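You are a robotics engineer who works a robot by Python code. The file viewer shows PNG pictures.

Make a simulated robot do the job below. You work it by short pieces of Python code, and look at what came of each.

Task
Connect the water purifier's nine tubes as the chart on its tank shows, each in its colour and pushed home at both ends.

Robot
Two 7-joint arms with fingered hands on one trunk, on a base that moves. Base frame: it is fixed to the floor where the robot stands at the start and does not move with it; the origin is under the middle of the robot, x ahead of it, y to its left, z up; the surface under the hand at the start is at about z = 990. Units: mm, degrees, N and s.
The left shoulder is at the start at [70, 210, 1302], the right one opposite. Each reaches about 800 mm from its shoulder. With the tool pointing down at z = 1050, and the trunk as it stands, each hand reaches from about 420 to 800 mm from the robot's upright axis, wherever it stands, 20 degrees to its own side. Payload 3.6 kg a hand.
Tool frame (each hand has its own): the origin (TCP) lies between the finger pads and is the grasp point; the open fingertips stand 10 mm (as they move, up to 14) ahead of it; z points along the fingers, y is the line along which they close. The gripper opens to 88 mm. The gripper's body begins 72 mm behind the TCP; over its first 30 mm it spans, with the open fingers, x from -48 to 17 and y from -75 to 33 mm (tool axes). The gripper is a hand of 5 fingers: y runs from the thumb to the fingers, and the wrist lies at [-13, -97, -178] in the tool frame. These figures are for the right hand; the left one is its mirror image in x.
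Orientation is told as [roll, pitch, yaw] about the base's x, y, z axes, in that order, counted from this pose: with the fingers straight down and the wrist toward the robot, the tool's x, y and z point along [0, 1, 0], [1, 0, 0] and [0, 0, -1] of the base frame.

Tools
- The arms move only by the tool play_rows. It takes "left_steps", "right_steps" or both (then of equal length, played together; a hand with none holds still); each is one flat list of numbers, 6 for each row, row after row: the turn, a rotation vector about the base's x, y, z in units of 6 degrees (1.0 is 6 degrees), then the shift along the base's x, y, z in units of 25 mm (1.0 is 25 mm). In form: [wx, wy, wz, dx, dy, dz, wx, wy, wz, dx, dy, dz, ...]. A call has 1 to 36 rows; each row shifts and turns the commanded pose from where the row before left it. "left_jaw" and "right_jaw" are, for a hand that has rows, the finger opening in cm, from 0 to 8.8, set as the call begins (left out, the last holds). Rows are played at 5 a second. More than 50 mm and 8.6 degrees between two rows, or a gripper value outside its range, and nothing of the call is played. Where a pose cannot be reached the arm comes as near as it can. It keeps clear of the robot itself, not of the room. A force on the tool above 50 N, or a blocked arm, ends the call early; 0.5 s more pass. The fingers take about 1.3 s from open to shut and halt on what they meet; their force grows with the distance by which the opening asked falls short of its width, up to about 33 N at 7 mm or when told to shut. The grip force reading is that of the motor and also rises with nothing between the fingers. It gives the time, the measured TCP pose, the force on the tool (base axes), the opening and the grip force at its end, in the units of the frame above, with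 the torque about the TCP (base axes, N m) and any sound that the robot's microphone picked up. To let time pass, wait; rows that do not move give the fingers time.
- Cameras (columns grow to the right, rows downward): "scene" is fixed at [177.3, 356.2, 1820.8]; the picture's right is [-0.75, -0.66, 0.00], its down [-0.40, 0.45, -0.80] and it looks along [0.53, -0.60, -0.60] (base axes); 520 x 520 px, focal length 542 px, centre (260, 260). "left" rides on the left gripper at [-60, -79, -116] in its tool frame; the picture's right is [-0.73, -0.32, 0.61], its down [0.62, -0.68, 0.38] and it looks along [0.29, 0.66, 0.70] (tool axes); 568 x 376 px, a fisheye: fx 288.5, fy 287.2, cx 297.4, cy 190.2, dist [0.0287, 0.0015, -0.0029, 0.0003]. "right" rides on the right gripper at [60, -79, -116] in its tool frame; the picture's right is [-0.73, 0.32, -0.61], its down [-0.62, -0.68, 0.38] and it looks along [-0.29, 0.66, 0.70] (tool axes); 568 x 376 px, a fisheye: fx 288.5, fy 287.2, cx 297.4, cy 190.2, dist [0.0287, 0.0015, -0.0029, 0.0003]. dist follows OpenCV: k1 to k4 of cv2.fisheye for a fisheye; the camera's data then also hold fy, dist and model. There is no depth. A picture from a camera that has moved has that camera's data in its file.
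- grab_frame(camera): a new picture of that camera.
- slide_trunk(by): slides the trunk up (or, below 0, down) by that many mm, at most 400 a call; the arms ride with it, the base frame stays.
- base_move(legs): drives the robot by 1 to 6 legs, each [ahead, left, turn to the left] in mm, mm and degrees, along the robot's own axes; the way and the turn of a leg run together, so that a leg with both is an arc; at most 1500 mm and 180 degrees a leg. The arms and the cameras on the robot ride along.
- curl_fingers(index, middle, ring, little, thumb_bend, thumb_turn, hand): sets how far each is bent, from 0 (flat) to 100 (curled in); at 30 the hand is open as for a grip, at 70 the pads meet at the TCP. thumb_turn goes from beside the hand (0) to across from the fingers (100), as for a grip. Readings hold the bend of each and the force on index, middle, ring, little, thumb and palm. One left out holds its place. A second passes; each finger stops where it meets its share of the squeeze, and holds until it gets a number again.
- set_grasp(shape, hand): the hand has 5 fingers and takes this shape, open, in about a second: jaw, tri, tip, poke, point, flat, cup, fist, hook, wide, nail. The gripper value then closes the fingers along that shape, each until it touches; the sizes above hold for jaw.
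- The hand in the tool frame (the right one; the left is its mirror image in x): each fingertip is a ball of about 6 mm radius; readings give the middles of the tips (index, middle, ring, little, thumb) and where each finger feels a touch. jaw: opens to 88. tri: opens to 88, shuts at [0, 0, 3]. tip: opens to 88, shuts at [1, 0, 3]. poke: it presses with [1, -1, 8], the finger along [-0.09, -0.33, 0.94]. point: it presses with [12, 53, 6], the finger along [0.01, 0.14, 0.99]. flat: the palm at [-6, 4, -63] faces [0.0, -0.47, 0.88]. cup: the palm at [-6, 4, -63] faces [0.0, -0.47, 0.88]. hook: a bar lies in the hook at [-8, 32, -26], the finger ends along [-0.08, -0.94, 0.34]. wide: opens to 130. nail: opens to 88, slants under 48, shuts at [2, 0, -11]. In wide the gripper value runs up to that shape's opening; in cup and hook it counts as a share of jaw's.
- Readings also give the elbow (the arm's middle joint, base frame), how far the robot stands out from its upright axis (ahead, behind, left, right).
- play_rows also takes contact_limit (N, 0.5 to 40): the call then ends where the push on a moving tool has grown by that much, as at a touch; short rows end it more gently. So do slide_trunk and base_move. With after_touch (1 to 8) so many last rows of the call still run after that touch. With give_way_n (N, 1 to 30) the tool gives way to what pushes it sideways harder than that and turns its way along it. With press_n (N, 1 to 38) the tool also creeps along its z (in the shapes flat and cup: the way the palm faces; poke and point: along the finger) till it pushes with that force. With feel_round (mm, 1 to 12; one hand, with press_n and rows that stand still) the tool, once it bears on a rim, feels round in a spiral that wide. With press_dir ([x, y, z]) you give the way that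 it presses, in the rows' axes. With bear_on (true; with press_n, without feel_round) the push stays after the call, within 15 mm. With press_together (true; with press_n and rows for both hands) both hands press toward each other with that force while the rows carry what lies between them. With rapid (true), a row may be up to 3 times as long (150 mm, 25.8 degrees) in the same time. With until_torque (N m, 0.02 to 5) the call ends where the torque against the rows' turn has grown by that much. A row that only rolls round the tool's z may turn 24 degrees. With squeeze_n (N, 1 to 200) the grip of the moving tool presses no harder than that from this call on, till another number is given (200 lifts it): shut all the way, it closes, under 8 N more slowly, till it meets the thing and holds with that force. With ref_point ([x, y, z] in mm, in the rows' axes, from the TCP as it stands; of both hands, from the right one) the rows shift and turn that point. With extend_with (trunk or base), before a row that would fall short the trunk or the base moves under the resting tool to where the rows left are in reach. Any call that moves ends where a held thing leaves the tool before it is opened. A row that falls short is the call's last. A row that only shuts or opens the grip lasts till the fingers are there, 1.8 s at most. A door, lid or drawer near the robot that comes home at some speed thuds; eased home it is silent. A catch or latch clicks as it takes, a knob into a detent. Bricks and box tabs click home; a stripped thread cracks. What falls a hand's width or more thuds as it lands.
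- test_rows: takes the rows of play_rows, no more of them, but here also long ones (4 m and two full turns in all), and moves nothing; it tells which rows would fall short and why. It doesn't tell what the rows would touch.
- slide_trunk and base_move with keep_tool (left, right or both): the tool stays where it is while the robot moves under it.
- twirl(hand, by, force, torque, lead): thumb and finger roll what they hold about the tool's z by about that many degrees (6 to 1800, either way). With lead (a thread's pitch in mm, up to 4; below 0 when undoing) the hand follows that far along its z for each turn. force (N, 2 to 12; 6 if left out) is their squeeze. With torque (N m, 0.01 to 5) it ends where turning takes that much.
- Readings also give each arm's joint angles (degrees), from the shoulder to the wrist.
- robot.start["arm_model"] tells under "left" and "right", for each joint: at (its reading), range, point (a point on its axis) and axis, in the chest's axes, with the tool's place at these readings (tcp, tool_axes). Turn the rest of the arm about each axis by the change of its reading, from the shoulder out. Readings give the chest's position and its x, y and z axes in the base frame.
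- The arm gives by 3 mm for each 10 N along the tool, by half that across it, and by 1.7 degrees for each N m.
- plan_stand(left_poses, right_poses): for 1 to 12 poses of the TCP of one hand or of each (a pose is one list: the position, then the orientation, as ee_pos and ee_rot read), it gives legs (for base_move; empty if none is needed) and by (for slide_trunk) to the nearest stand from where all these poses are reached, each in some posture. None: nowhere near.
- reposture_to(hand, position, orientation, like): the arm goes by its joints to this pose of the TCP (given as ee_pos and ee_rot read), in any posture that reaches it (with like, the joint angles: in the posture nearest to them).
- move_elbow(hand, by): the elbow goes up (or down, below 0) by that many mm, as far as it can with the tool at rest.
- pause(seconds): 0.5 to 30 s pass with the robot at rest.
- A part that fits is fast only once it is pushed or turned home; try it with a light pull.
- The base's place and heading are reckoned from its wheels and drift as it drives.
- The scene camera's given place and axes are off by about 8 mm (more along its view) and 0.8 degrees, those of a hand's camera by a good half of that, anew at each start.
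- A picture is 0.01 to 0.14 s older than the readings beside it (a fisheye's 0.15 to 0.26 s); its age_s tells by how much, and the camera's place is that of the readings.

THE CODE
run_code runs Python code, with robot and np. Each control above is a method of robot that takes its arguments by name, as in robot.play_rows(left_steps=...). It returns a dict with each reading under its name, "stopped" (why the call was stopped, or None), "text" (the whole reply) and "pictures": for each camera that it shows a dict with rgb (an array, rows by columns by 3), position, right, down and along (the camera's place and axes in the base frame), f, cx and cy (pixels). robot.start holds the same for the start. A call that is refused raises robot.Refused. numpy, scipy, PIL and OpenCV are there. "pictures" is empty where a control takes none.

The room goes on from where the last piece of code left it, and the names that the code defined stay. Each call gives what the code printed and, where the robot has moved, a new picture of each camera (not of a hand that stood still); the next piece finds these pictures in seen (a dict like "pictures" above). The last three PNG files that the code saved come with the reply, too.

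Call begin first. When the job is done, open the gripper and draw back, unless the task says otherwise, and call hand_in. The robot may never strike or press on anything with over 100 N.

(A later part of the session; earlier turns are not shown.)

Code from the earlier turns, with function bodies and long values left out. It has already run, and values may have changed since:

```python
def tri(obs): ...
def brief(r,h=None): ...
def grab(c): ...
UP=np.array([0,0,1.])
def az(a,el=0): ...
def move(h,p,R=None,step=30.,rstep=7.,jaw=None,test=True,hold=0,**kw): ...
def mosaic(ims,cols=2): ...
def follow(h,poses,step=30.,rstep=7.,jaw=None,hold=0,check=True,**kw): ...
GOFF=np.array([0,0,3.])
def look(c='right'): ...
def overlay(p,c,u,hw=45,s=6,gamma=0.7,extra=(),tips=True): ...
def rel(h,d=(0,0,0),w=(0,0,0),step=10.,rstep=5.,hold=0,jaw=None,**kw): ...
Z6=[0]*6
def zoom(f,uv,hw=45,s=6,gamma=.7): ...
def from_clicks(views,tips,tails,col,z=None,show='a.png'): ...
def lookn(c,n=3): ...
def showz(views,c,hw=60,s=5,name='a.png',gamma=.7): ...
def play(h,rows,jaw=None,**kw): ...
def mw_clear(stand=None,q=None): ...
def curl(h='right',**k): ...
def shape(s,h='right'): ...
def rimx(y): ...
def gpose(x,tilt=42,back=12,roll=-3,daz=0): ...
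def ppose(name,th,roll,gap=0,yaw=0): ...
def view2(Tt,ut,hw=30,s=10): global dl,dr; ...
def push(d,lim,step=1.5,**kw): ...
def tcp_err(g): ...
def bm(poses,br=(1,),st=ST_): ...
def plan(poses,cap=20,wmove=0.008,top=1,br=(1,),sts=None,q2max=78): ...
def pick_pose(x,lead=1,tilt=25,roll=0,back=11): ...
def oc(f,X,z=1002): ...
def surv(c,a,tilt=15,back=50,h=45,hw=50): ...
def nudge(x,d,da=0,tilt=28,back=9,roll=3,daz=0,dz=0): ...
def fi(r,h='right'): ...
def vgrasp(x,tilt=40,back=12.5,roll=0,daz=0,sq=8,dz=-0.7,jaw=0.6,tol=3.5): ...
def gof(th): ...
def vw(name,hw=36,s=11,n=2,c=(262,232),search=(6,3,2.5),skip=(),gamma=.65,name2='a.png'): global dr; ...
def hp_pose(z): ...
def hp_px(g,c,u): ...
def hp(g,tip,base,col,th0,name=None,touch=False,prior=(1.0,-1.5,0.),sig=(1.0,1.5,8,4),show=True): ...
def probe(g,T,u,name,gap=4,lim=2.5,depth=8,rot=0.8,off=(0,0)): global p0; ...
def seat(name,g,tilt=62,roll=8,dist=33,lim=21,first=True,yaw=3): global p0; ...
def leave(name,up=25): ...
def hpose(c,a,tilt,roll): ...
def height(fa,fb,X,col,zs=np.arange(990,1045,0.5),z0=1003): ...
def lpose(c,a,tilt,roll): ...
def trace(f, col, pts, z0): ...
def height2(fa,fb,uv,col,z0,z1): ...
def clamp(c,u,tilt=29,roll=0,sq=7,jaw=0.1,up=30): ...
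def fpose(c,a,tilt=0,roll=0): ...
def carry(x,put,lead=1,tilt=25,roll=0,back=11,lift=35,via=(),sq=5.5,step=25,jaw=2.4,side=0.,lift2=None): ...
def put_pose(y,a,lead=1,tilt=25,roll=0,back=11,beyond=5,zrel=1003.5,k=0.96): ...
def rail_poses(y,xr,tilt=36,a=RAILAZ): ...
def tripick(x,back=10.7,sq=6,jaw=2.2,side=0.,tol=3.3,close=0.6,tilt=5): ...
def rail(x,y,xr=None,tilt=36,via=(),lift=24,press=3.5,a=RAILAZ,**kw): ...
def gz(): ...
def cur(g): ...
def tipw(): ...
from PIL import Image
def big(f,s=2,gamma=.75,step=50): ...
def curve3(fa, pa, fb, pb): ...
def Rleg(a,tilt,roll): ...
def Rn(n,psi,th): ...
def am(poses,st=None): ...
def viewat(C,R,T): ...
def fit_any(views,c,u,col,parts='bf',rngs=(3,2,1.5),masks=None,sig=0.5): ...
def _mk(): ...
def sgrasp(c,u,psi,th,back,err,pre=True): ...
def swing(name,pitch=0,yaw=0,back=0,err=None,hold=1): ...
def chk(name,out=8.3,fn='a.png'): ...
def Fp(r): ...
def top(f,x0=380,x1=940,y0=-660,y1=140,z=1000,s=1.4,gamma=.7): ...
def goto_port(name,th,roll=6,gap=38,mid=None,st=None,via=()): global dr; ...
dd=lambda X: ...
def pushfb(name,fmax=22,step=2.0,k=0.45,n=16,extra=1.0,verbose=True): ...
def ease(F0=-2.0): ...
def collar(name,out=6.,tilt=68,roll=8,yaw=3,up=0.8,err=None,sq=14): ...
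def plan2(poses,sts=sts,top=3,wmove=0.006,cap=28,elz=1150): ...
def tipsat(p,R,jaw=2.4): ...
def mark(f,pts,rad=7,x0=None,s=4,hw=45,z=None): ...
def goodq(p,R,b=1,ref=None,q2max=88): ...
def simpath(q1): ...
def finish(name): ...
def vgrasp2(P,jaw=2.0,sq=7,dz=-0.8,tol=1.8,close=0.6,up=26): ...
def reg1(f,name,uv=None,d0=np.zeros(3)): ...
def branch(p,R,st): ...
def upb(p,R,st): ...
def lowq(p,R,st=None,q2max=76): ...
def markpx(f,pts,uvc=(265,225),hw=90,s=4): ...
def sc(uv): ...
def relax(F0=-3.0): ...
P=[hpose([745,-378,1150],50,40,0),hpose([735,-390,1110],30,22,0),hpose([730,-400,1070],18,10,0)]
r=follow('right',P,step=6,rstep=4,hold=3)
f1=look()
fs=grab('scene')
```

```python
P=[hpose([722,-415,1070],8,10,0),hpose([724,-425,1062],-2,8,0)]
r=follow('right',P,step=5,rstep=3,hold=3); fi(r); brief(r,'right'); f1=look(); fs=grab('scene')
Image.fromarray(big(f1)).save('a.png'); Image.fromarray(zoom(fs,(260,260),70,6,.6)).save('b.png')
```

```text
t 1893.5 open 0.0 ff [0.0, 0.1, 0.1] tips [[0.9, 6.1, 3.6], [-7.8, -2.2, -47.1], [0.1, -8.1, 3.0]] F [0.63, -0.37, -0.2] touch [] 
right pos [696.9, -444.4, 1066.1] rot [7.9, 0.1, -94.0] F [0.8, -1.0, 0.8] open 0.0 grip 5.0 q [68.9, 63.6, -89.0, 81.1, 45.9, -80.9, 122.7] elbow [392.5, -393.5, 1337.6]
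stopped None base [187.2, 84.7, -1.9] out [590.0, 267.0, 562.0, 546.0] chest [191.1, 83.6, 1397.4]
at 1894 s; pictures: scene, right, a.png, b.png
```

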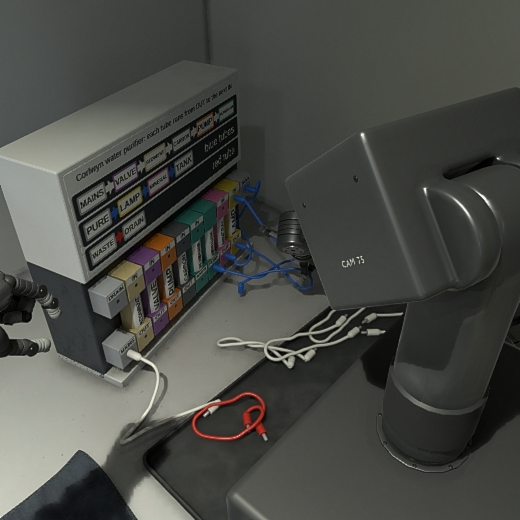

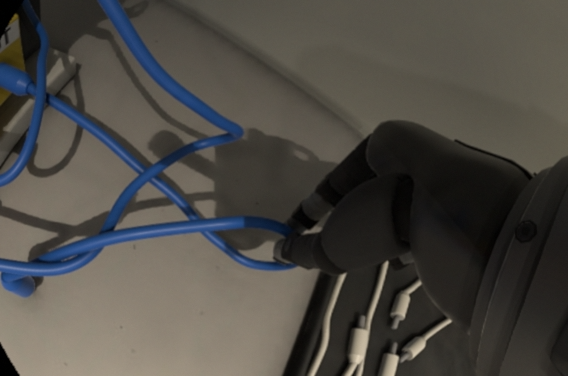

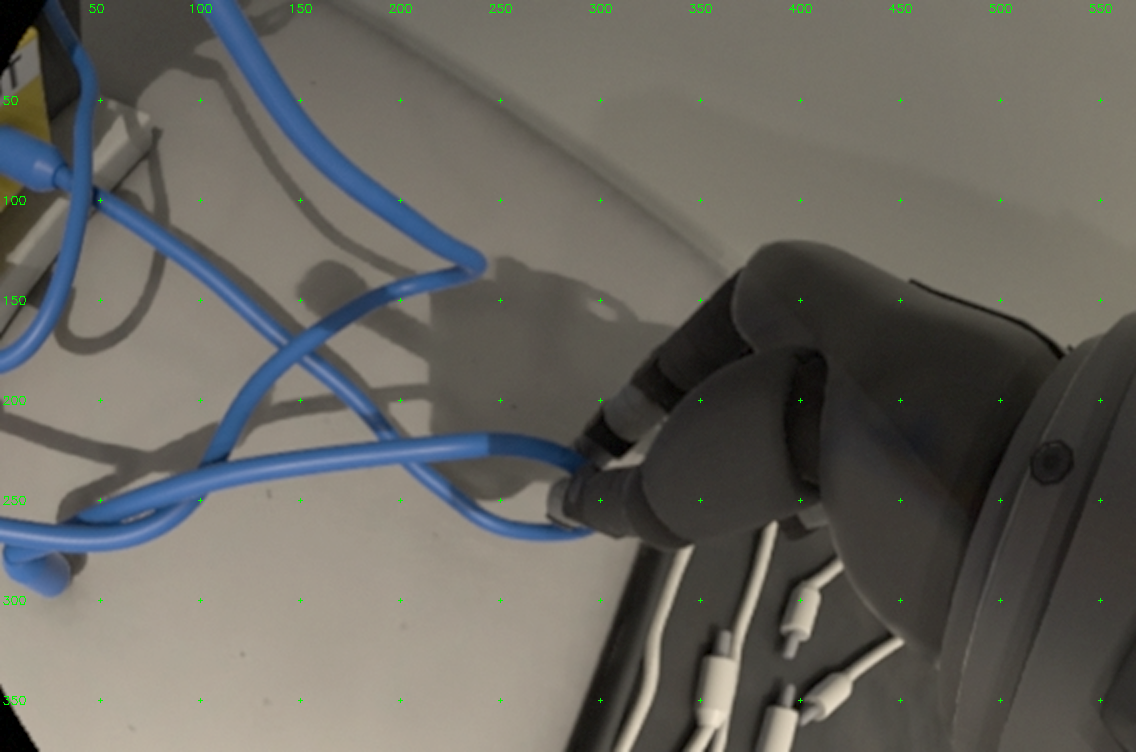

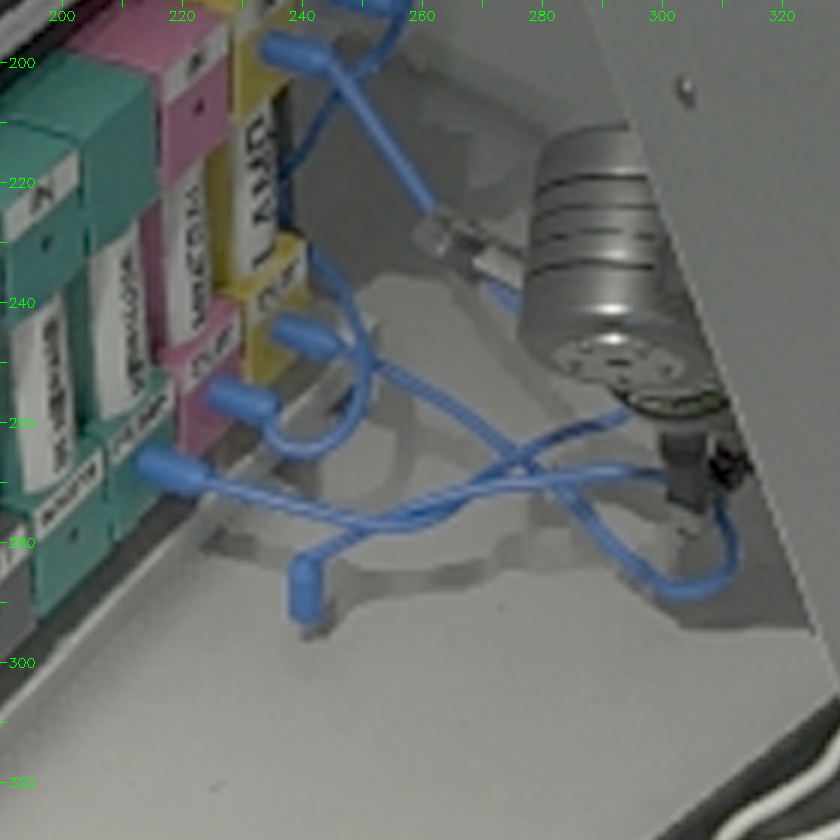

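```python
r=follow('right',[hpose([722,-440,1066],-5,8,0),hpose([722,-440,1055],-5,8,0)],step=5,rstep=3,hold=2)
r=play('right',[Z6]*3,jaw=0.8,squeeze_n=200); r=play('right',[Z6]*4,jaw=2.2)
r=rel('right',(0,0,45),step=8)
r=follow('right',[hpose([770,-400,1105],10,5,0)],step=15,hold=2); fa=lookn('right',2)
r=follow('right',[hpose([745,-330,1120],15,15,-8)],hold=2); fc=lookn('right',2); brief(r,'right')
Image.fromarray(zoom(fa,(195,220),135,4,.65)[160:1000]).save('a.png'); Image.fromarray(zoom(fc,(225,180),110,5,.65)[100:950]).save('b.png')
```

```text
right pos [719.7, -350.5, 1123.3] rot [15.1, -8.0, -77.2] F [-0.5, 0.0, -0.6] open 23.1 grip 0.0 q [94.6, 62.3, -117.2, 103.3, 39.4, -81.4, 134.2] elbow [410.5, -393.6, 1392.3]
stopped None base [187.2, 84.7, -1.9] out [560.0, 267.0, 561.0, 543.0] chest [191.5, 83.2, 1392.3]
at 1903 s; pictures: scene, right, a.png, b.png
```

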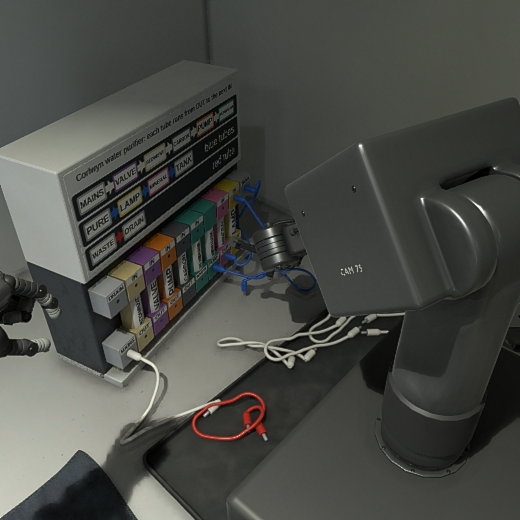

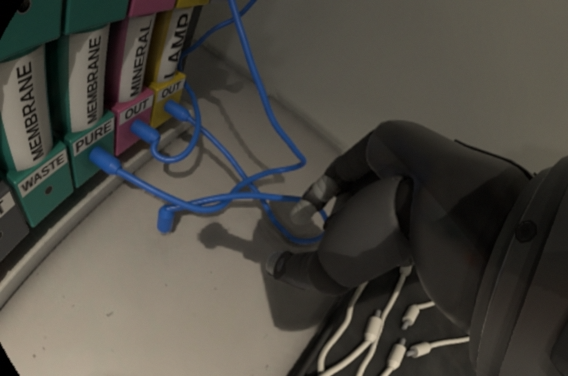

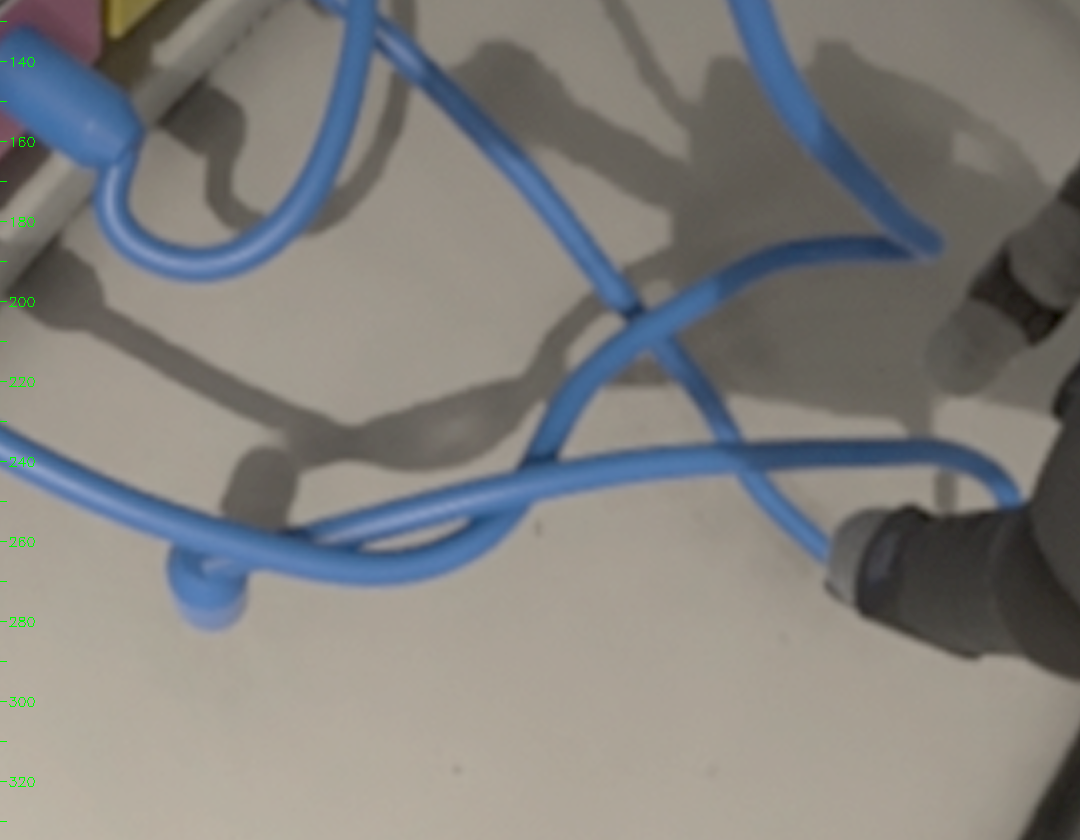

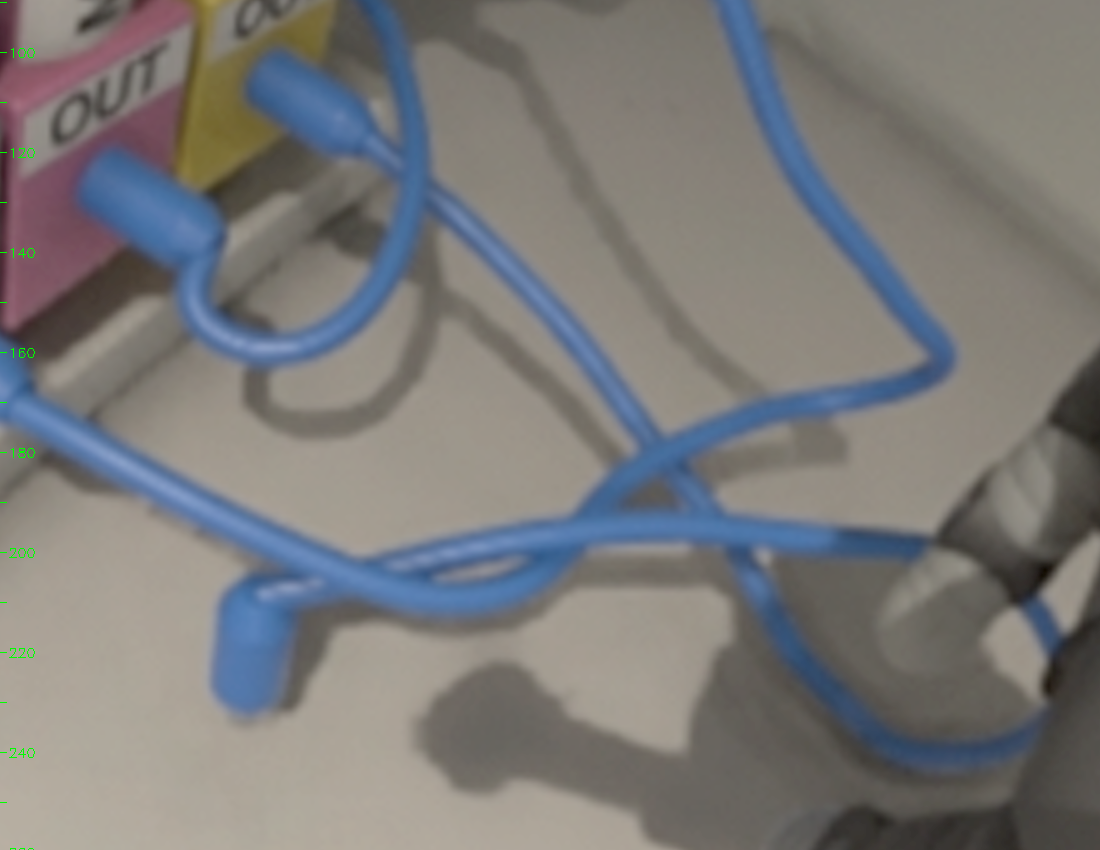

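```python
leg=curve3(fa,[(113.7,266),(160,253),(195,244.5),(235,240),(255,238.5),(272.5,238),(297.5,238.7)],fc,[(162,209),(166,208),(195,202.4),(229,196.6),(259,196),(281,198),(301,199.6),(320,203)])
print('B3'); b3=curve3(fa,[(110,260),(155,267.5),(185,254),(205,222),(225,205),(260,188),(293,186)],fc,[(135,178),(175,203),(205,209.5),(225,202),(237,188),(250,179),(275,171),(304,163)])
```

```text
(113.7, 266) [170. 207.] [ 833. -336. 1044.] [-0.1 -0. ]
(160, 253) [205. 201.] [ 818. -362. 1048.] [-0.1 -0. ]
(195, 244.5) [232. 197.] [ 806. -381. 1052.] [-0.1 -0. ]
(235, 240) [262. 196.] [ 788. -402. 1054.] [-0. -0.]
(255, 238.5) [277. 198.] [ 778. -414. 1053.] [-0.  0.]
(272.5, 238) [291. 199.] [ 768. -424. 1054.] [-0.1  0. ]
(297.5, 238.7) [311. 201.] [ 752. -438. 1055.] [-0.1  0. ]
B3
(110, 260) [169. 199.] [ 835. -335. 1053.] [-0. -0.]
(155, 267.5) [201. 209.] [ 814. -352. 1049.] [-0.1 -0. ]
(185, 254) [224. 202.] [ 806. -372. 1050.] [-0. -0.]
(205, 222) [239. 187.] [ 811. -401. 1045.] [-0.1 -0. ]
(225, 205) [254. 178.] [ 810. -422. 1045.] [-0. -0.]
(260, 188) [280. 170.] [ 799. -456. 1046.] [-0.  0.]
(293, 186) [304. 163.] [ 783. -461. 1069.] [-0.5  0.1]
at 1903 s; pictures: none, as the robot has not moved
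```

```python
C=np.array([782,-409.5,1046.5]); p,R=hpose(C,48,5,0)
r=follow('right',[hpose([770,-395,1110],45,8,0),(p+UP*35,R)],step=15,hold=1,jaw=2.0); f0=look()
r=move('right',p+UP*14,R,step=6,hold=1,test=False)
r=move('right',p,R,step=3,hold=2,test=False,contact_limit=2); fi(r); f1=look(); print(gz()); brief(r,'right')
Image.fromarray(mosaic([markpx(v,leg,(270,235),75,4) for v in (f0,f1)],2)).save('a.png')
```

```text
t 1907.8 open 20.3 ff [0.1, 0.1, 0.0] tips [[0.3, 16.0, 4.9], [-6.3, -3.3, -39.6], [-0.5, -17.3, 1.8]] F [0.3, 0.39, 0.06] touch [] 
[ 782.  -409.2 1046.6]
right pos [756.2, -430.8, 1049.7] rot [5.3, 0.2, -44.3] F [0.4, -0.3, 0.4] open 20.3 grip 0.0 q [86.2, 62.3, -116.7, 74.4, 55.1, -40.6, 82.3] elbow [405.6, -393.9, 1367.9]
stopped None base [187.2, 84.7, -1.9] out [617.0, 267.0, 561.0, 552.0] chest [191.7, 83.7, 1391.5]
at 1908 s; pictures: scene, right, a.png
```

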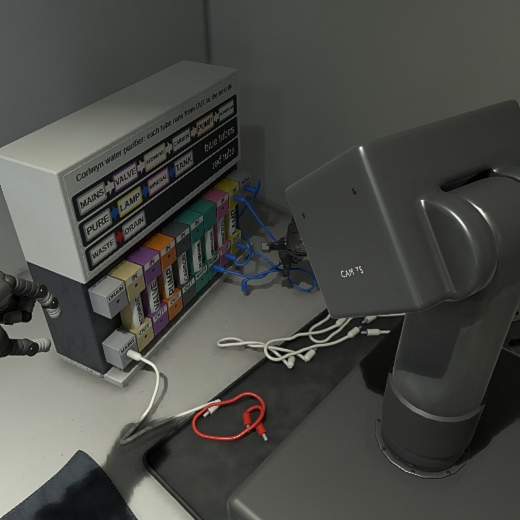

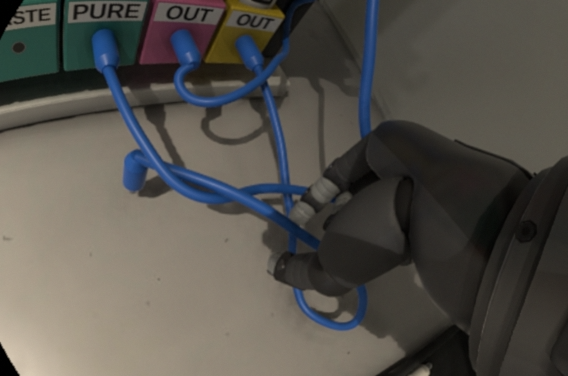

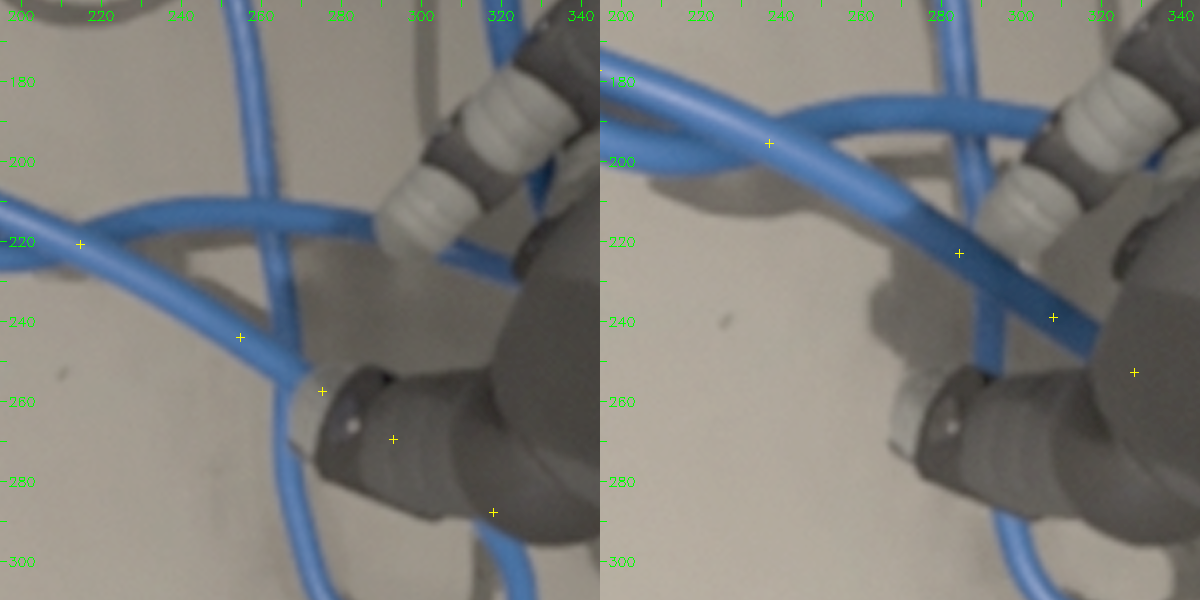

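```python
r=rel('right',(0,0,-1.5),hold=1); r=play('right',[Z6]*6,jaw=0.1,squeeze_n=5); fi(r); f0=look()
r=follow('right',[hpose([772,-412,1052],30,5,0),hpose([762,-410,1062],15,5,0)],step=5,rstep=4,hold=2); f1=look()
r=follow('right',[hpose([760,-405,1100],15,12,0),hpose([760,-395,1135],18,18,0)],step=8,hold=3); fi(r); brief(r,'right'); f2=look(); fs=grab('scene')
Image.fromarray(mosaic([big(v,1.2) for v in (f1,f2)],2)).save('a.png'); Image.fromarray(zoom(fs,(260,250),70,6,.6)).save('b.png')
```

```text
t 1911.0 open 0.0 ff [0.0, 0.1, 0.1] tips [[0.6, 3.8, 4.0], [-6.7, -1.4, -47.6], [0.0, -5.4, 3.8]] F [-0.05, -0.01, 0.03] touch [] 
t 1916.3 open 0.0 ff [0.0, 0.0, 0.0] tips [[0.6, 3.8, 4.0], [-6.7, -1.4, -47.6], [0.0, -5.4, 3.8]] F [-0.33, 0.32, -0.1] touch [] 
right pos [733.6, -416.1, 1138.6] rot [18.1, 0.2, -73.7] F [1.2, -0.9, -0.4] open 0.0 grip 4.8 q [93.3, 70.8, -109.7, 93.6, 47.5, -65.8, 116.0] elbow [368.8, -412.2, 1389.9]
stopped None base [187.2, 84.7, -1.9] out [574.0, 267.0, 561.0, 557.0] chest [191.7, 83.6, 1391.6]
at 1916 s; pictures: scene, right, a.png, b.png
```

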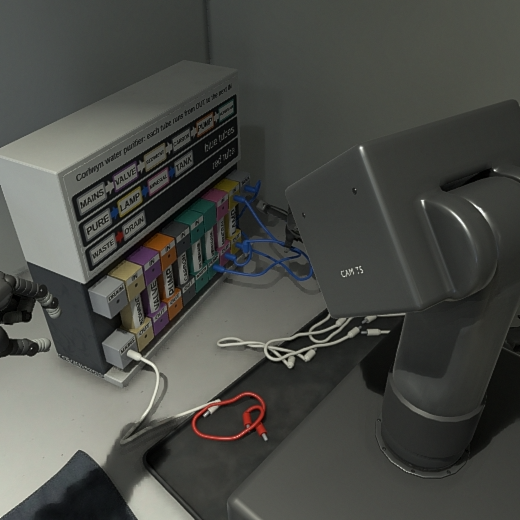

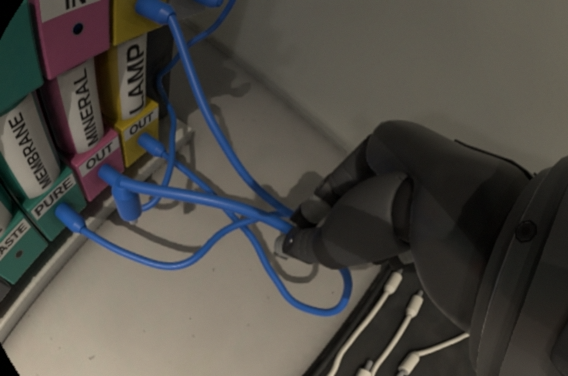

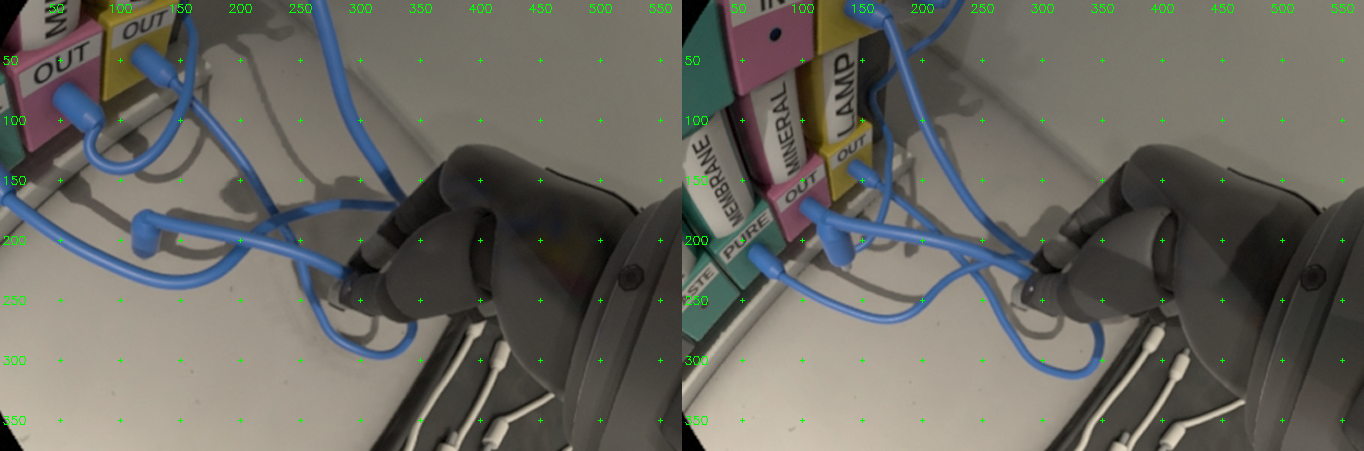

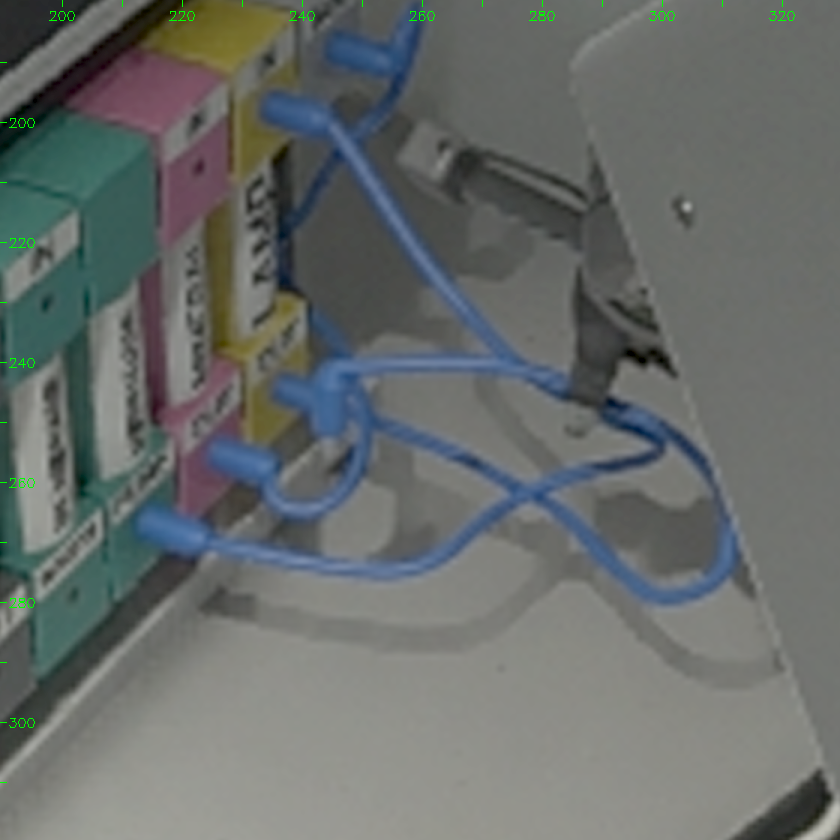

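```python
P=[hpose([755,-360,1150],50,20,0),hpose([750,-320,1150],85,20,0),hpose([735,-285,1130],115,18,0),hpose([708,-245,1085],140,18,0)]
r=follow('right',P,step=9,rstep=5,hold=3); fi(r); brief(r,'right'); f1=look(); fs=grab('scene')
Image.fromarray(big(f1)).save('a.png'); Image.fromarray(zoom(fs,(260,340),60,8,.6)).save('b.png')
```

```text
t 1925.2 open 0.0 ff [0.0, 0.0, 0.0] tips [[0.6, 3.8, 4.0], [-6.7, -1.4, -47.6], [1.5, -4.7, 2.7]] F [0.07, -0.39, -0.6] touch [] 
right pos [689.2, -266.8, 1088.4] rot [18.1, -0.2, 47.8] F [0.1, -1.0, -0.2] open 0.0 grip 4.9 q [77.2, 64.3, -97.8, 75.1, 133.1, -55.9, -53.3] elbow [396.2, -399.1, 1355.4]
stopped None base [187.2, 84.7, -1.9] out [580.0, 267.0, 561.0, 541.0] chest [192.0, 84.4, 1392.9]
at 1925 s; pictures: scene, right, a.png, b.png
```

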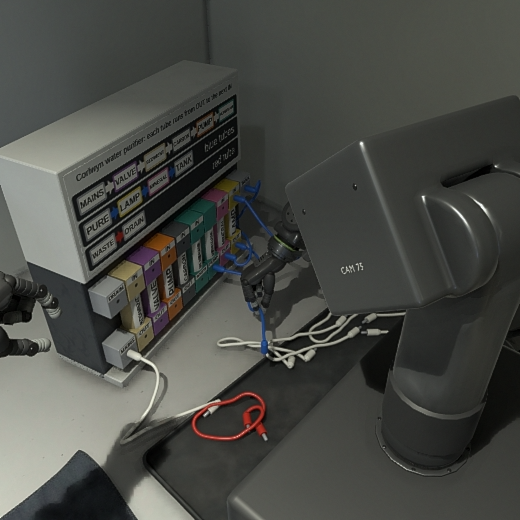

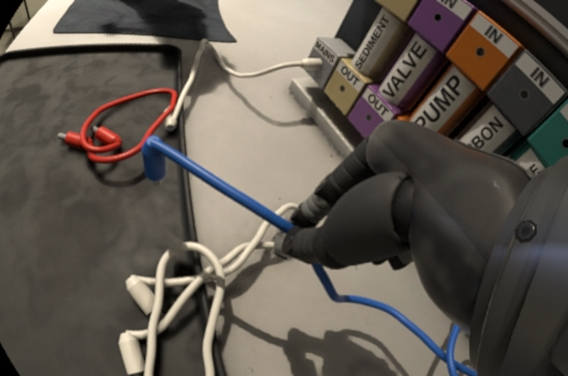

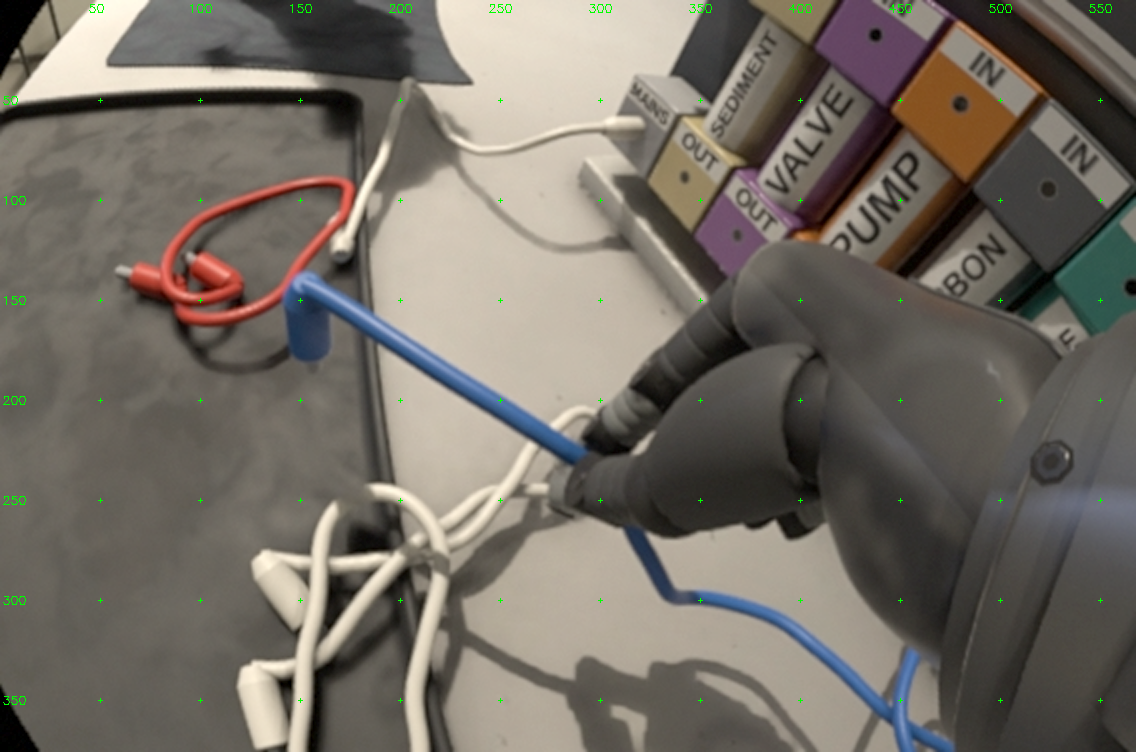

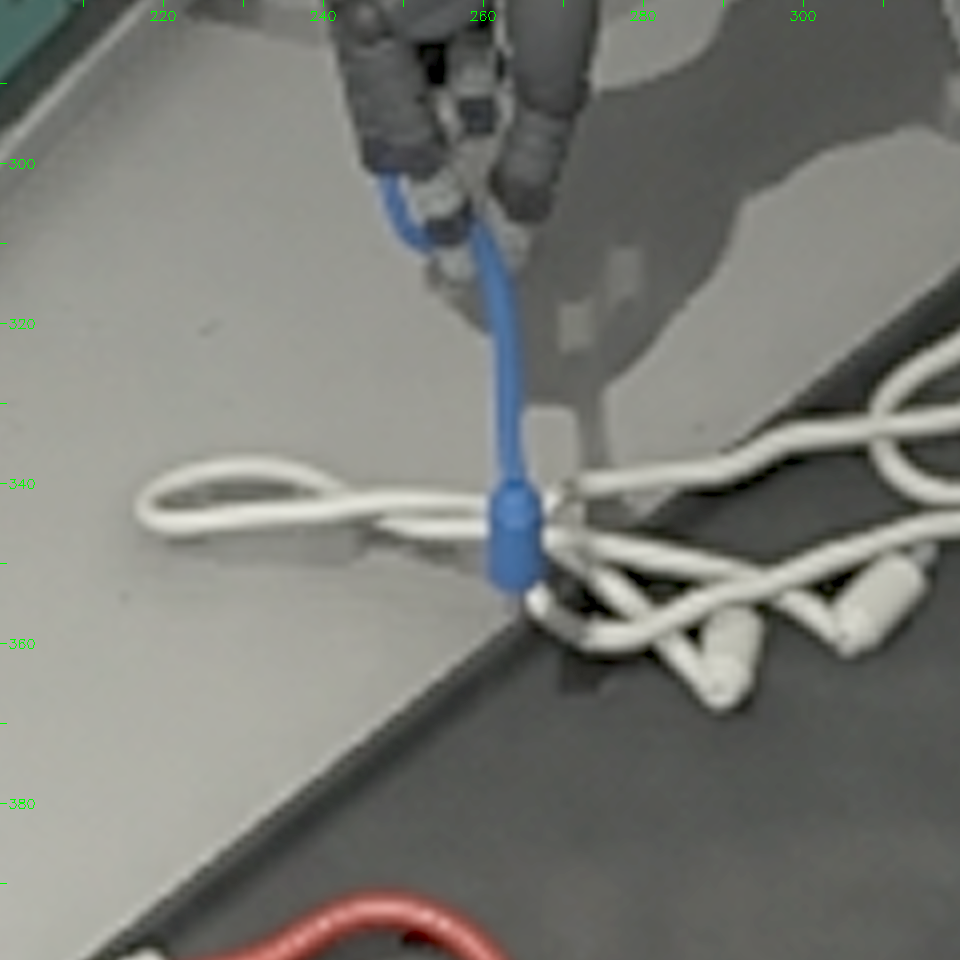

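```python
A,e=tri([(f1,(152,141)),(fs,sc((264,340)))]); print(A.round(),e)
c0=gz(); off=c0-A; S=np.array([624,-180,995.5]); dirn=az(-15)
def cage_for(ang,dz=0): return S+41*(np.sin(np.radians(ang))*dirn+np.cos(np.radians(ang))*UP)+off+UP*dz
print(cage_for(0), np.linalg.norm(cage_for(0)-[897,-410,1060]))
r=follow('right',[hpose(cage_for(0,20),140,18,0),hpose(cage_for(0,1),140,18,0)],step=6,hold=2); fi(r); f0=look(); fs0=grab('scene')
r=follow('right',[hpose(cage_for(a,-d_),140,t,0) for a,d_,t in ((15,3,16),(30,5,13),(45,5,10),(58,3,8))],step=4,hold=2); fi(r); f1=look(); fs=grab('scene'); print(gz())
Image.fromarray(mosaic([zoom(v,(170,170),80,4,.6) for v in (f0,f1)],2)).save('a.png'); Image.fromarray(mosaic([zoom(v,(265,350),50,6,.6) for v in (fs0,fs)],2)).save('b.png')
```

```text
[ 641. -183. 1095.] [array([-0.6,  0.4]), array([-0.2, -0.1])]
[ 691.28 -242.84 1026.58] 267.17069778510876
t 1929.2 open 0.0 ff [0.0, 0.0, 0.1] tips [[0.6, 3.8, 4.0], [-6.7, -1.4, -47.6], [1.5, -4.7, 2.7]] F [0.54, -0.13, -0.06] touch [] 
t 1932.1 open 0.0 ff [0.0, 0.1, 0.1] tips [[0.6, 3.8, 4.0], [-6.7, -1.4, -47.6], [1.5, -4.7, 2.7]] F [-0.17, -0.3, 0.51] touch [] 
[ 724.5 -251.4 1004.1]
at 1932 s; pictures: scene, right, a.png, b.png
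```

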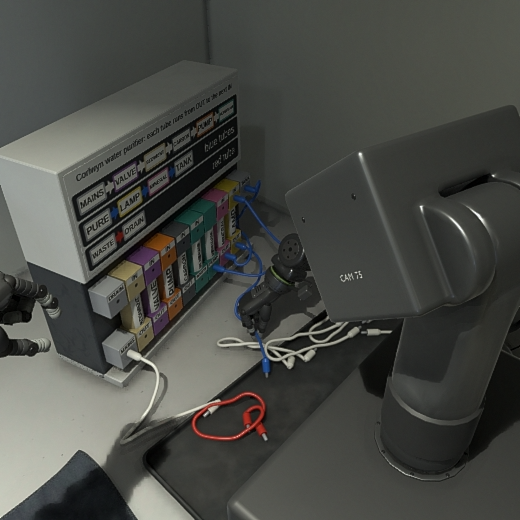

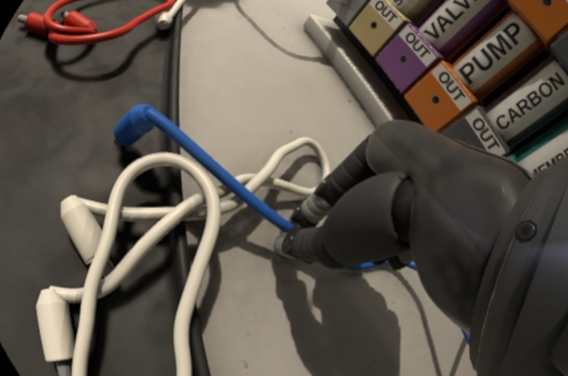

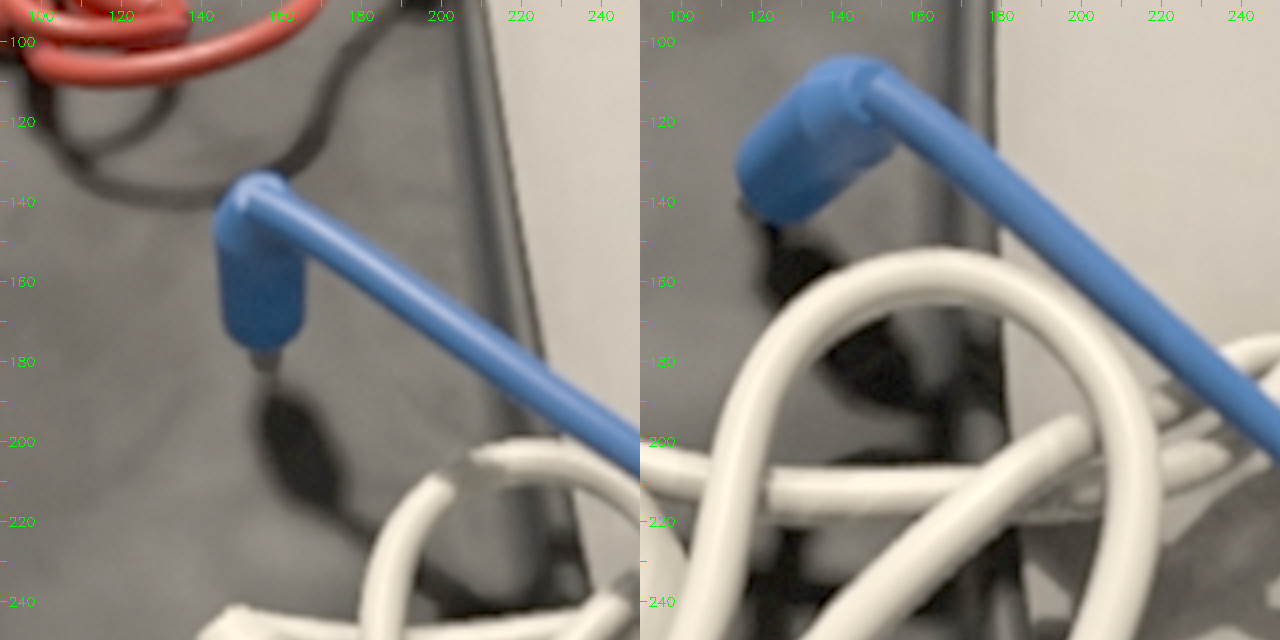

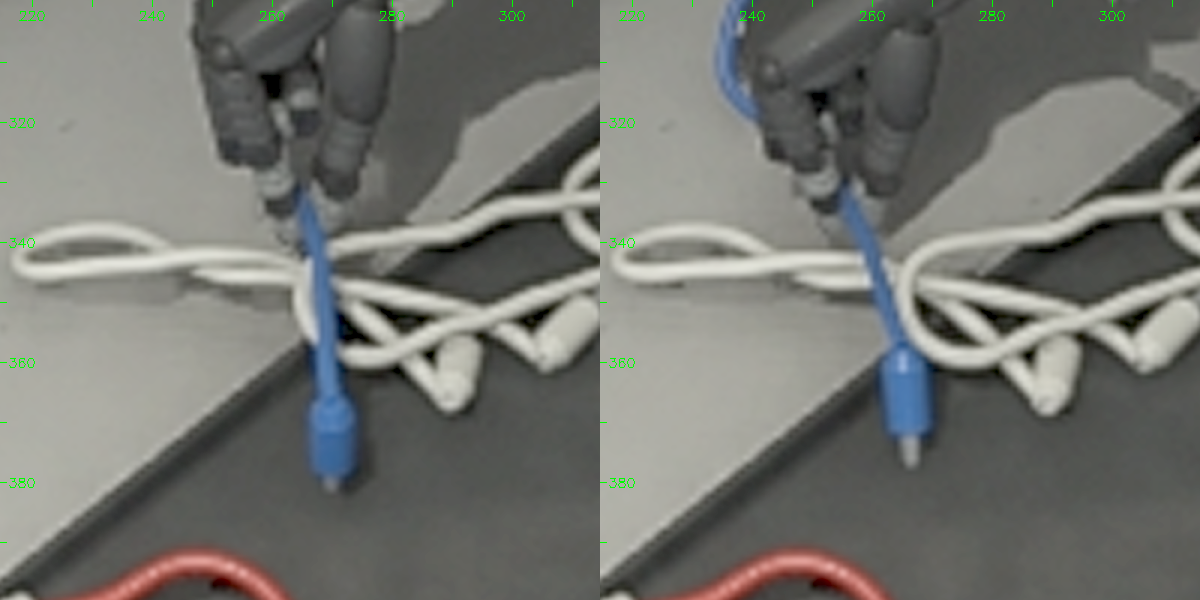

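```python
r=play('right',[Z6]*3,jaw=0.7,squeeze_n=200); r=play('right',[Z6]*4,jaw=2.0)
r=rel('right',(0,0,45),step=8,hold=1)
c=np.array([640,-188,1008.]); V=[]
for cc,a,t,ro in (((685,-215,1062),150,15,0),((640,-240,1062),80,10,0)):
    r=follow('right',[hpose(cc,a,t,ro)],hold=2); V.append(look())
showz(V,c,hw=50,s=6); brief(r,'right'); print([v['position'].round() for v in V])
```

```text
right pos [619.6, -257.2, 1065.2] rot [10.2, 0.1, -11.9] F [-0.2, 0.3, -0.4] open 17.0 grip 0.0 q [74.6, 83.7, -104.7, 122.4, 34.3, -41.0, 79.4] elbow [298.0, -431.3, 1362.7]
stopped None base [187.2, 84.7, -1.9] out [480.0, 267.0, 560.0, 579.0] chest [192.2, 83.9, 1388.1]
[array([ 621., -272., 1192.]), array([ 565., -190., 1189.])]
at 1940 s; pictures: scene, right, a.png
```

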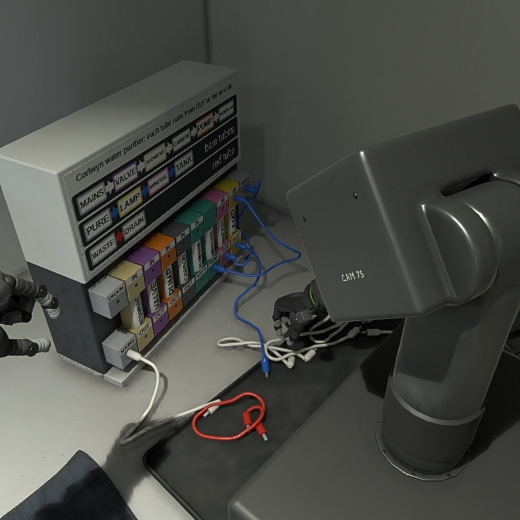

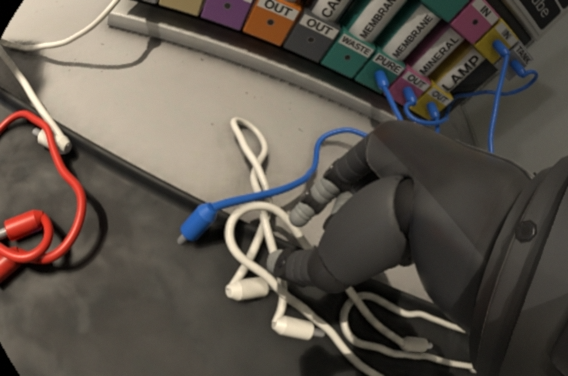

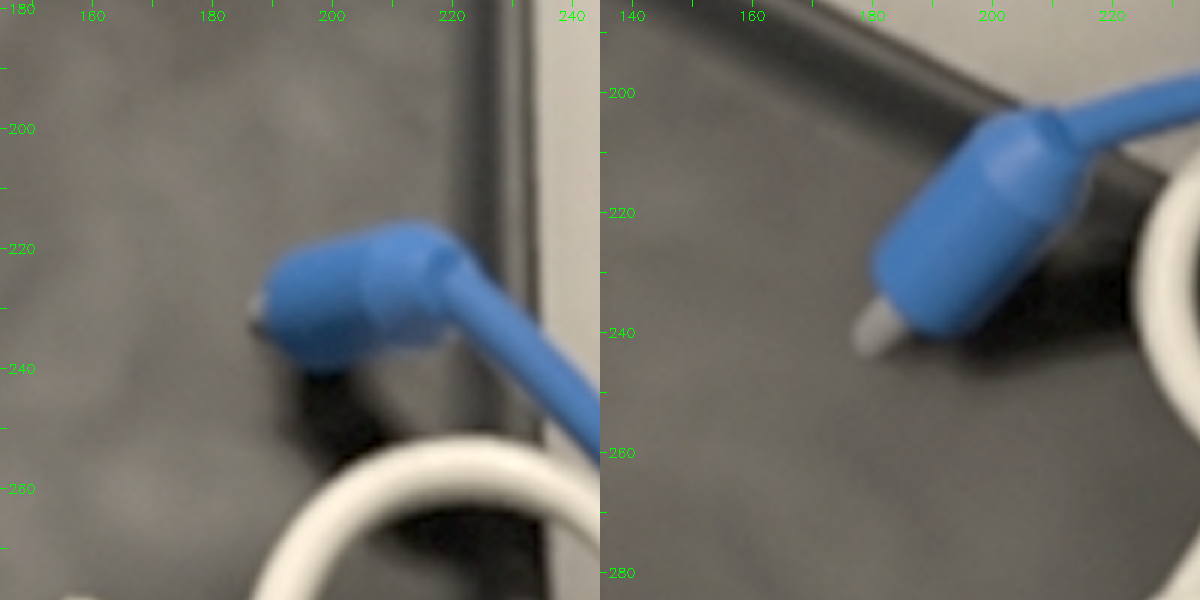

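```python
x=from_clicks(V,[(188,231.5),(178.5,241.5)],[(219,224.5),(209,206.5)],'b')
G=gpose(x,43,14,0); T=tipsat(*G,jaw=2.1); print(np.round(T,1),rimx(-190)); am([G])
Image.fromarray(mark(V[0],T,z=1016)).save('b.png')
```

```text
len 38.1 plug [ 641.5 -188.2 1009.   149.3  -59.1] [46, 43] 0.35
[[ 650.6 -173.8 1019.1]
 [ 662.2 -180.7 1022.9]
 [ 639.1 -206.5 1021. ]] 668.4
[ 647. -191. 1024.] (30, [3, 59, -20, 112, -117, 49, 142], [301, -378, 1223]) (32, [26, 72, -53, 112, 66, -34, -27], [332, -405, 1292])
at 1940 s; pictures: a.png, b.png
```

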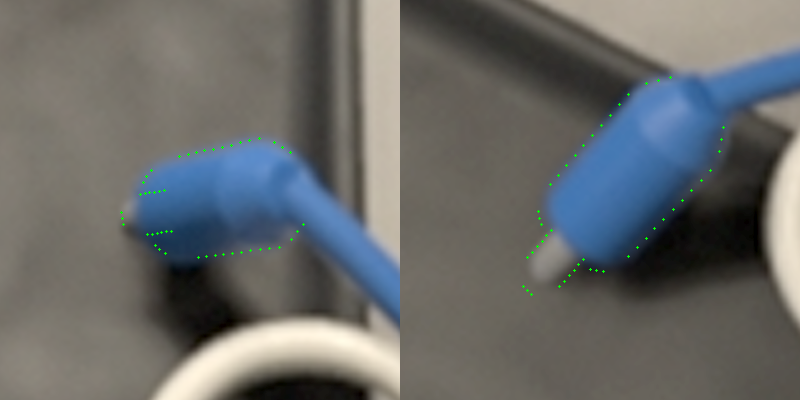

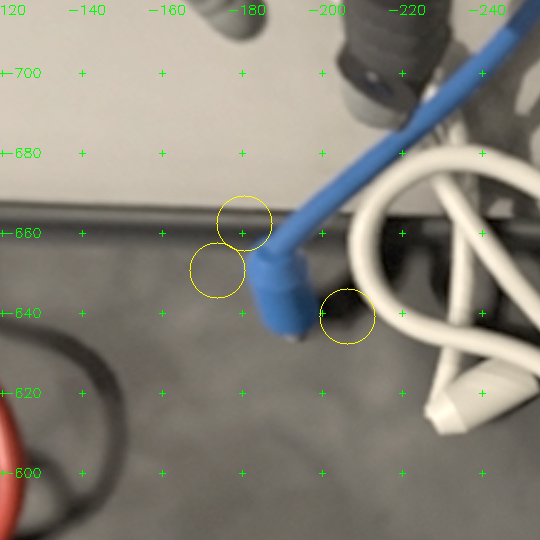

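```python
u=az(x[3],x[4]); R=Rn(u,48,43); p=x[:3]-14*u-R@GOFF; upv=np.cross(R[:,1],u); p=p-1.2*upv; G=(p,R); print(np.round(tipsat(p,R,2.0),1))
play('right',[Z6],squeeze_n=200); shape('tri')
r=follow('right',[(p+UP*45,R)],hold=1,jaw=2.0); r=move('right',p+UP*20,R,hold=2,test=False); f0=look()
r=move('right',p+UP*10,R,step=3,hold=1,test=False); f1=look()
Image.fromarray(mosaic([overlay(v,x[:3],u,hw=42,s=7) for v in (f0,f1)],2)).save('a.png'); fi(r)
```

```text
[[ 653.5 -175.7 1017. ]
 [ 664.2 -183.9 1020.9]
 [ 638.1 -205.3 1021.8]]
t 1946.5 open 19.0 ff [0.1, 0.0, 0.1] tips [[6.7, 16.3, 2.7], [-6.8, 15.5, 3.1], [0.5, -15.6, 3.2]] F [-0.2, -0.2, 0.5] touch []
at 1946 s; pictures: scene, right, a.png
```

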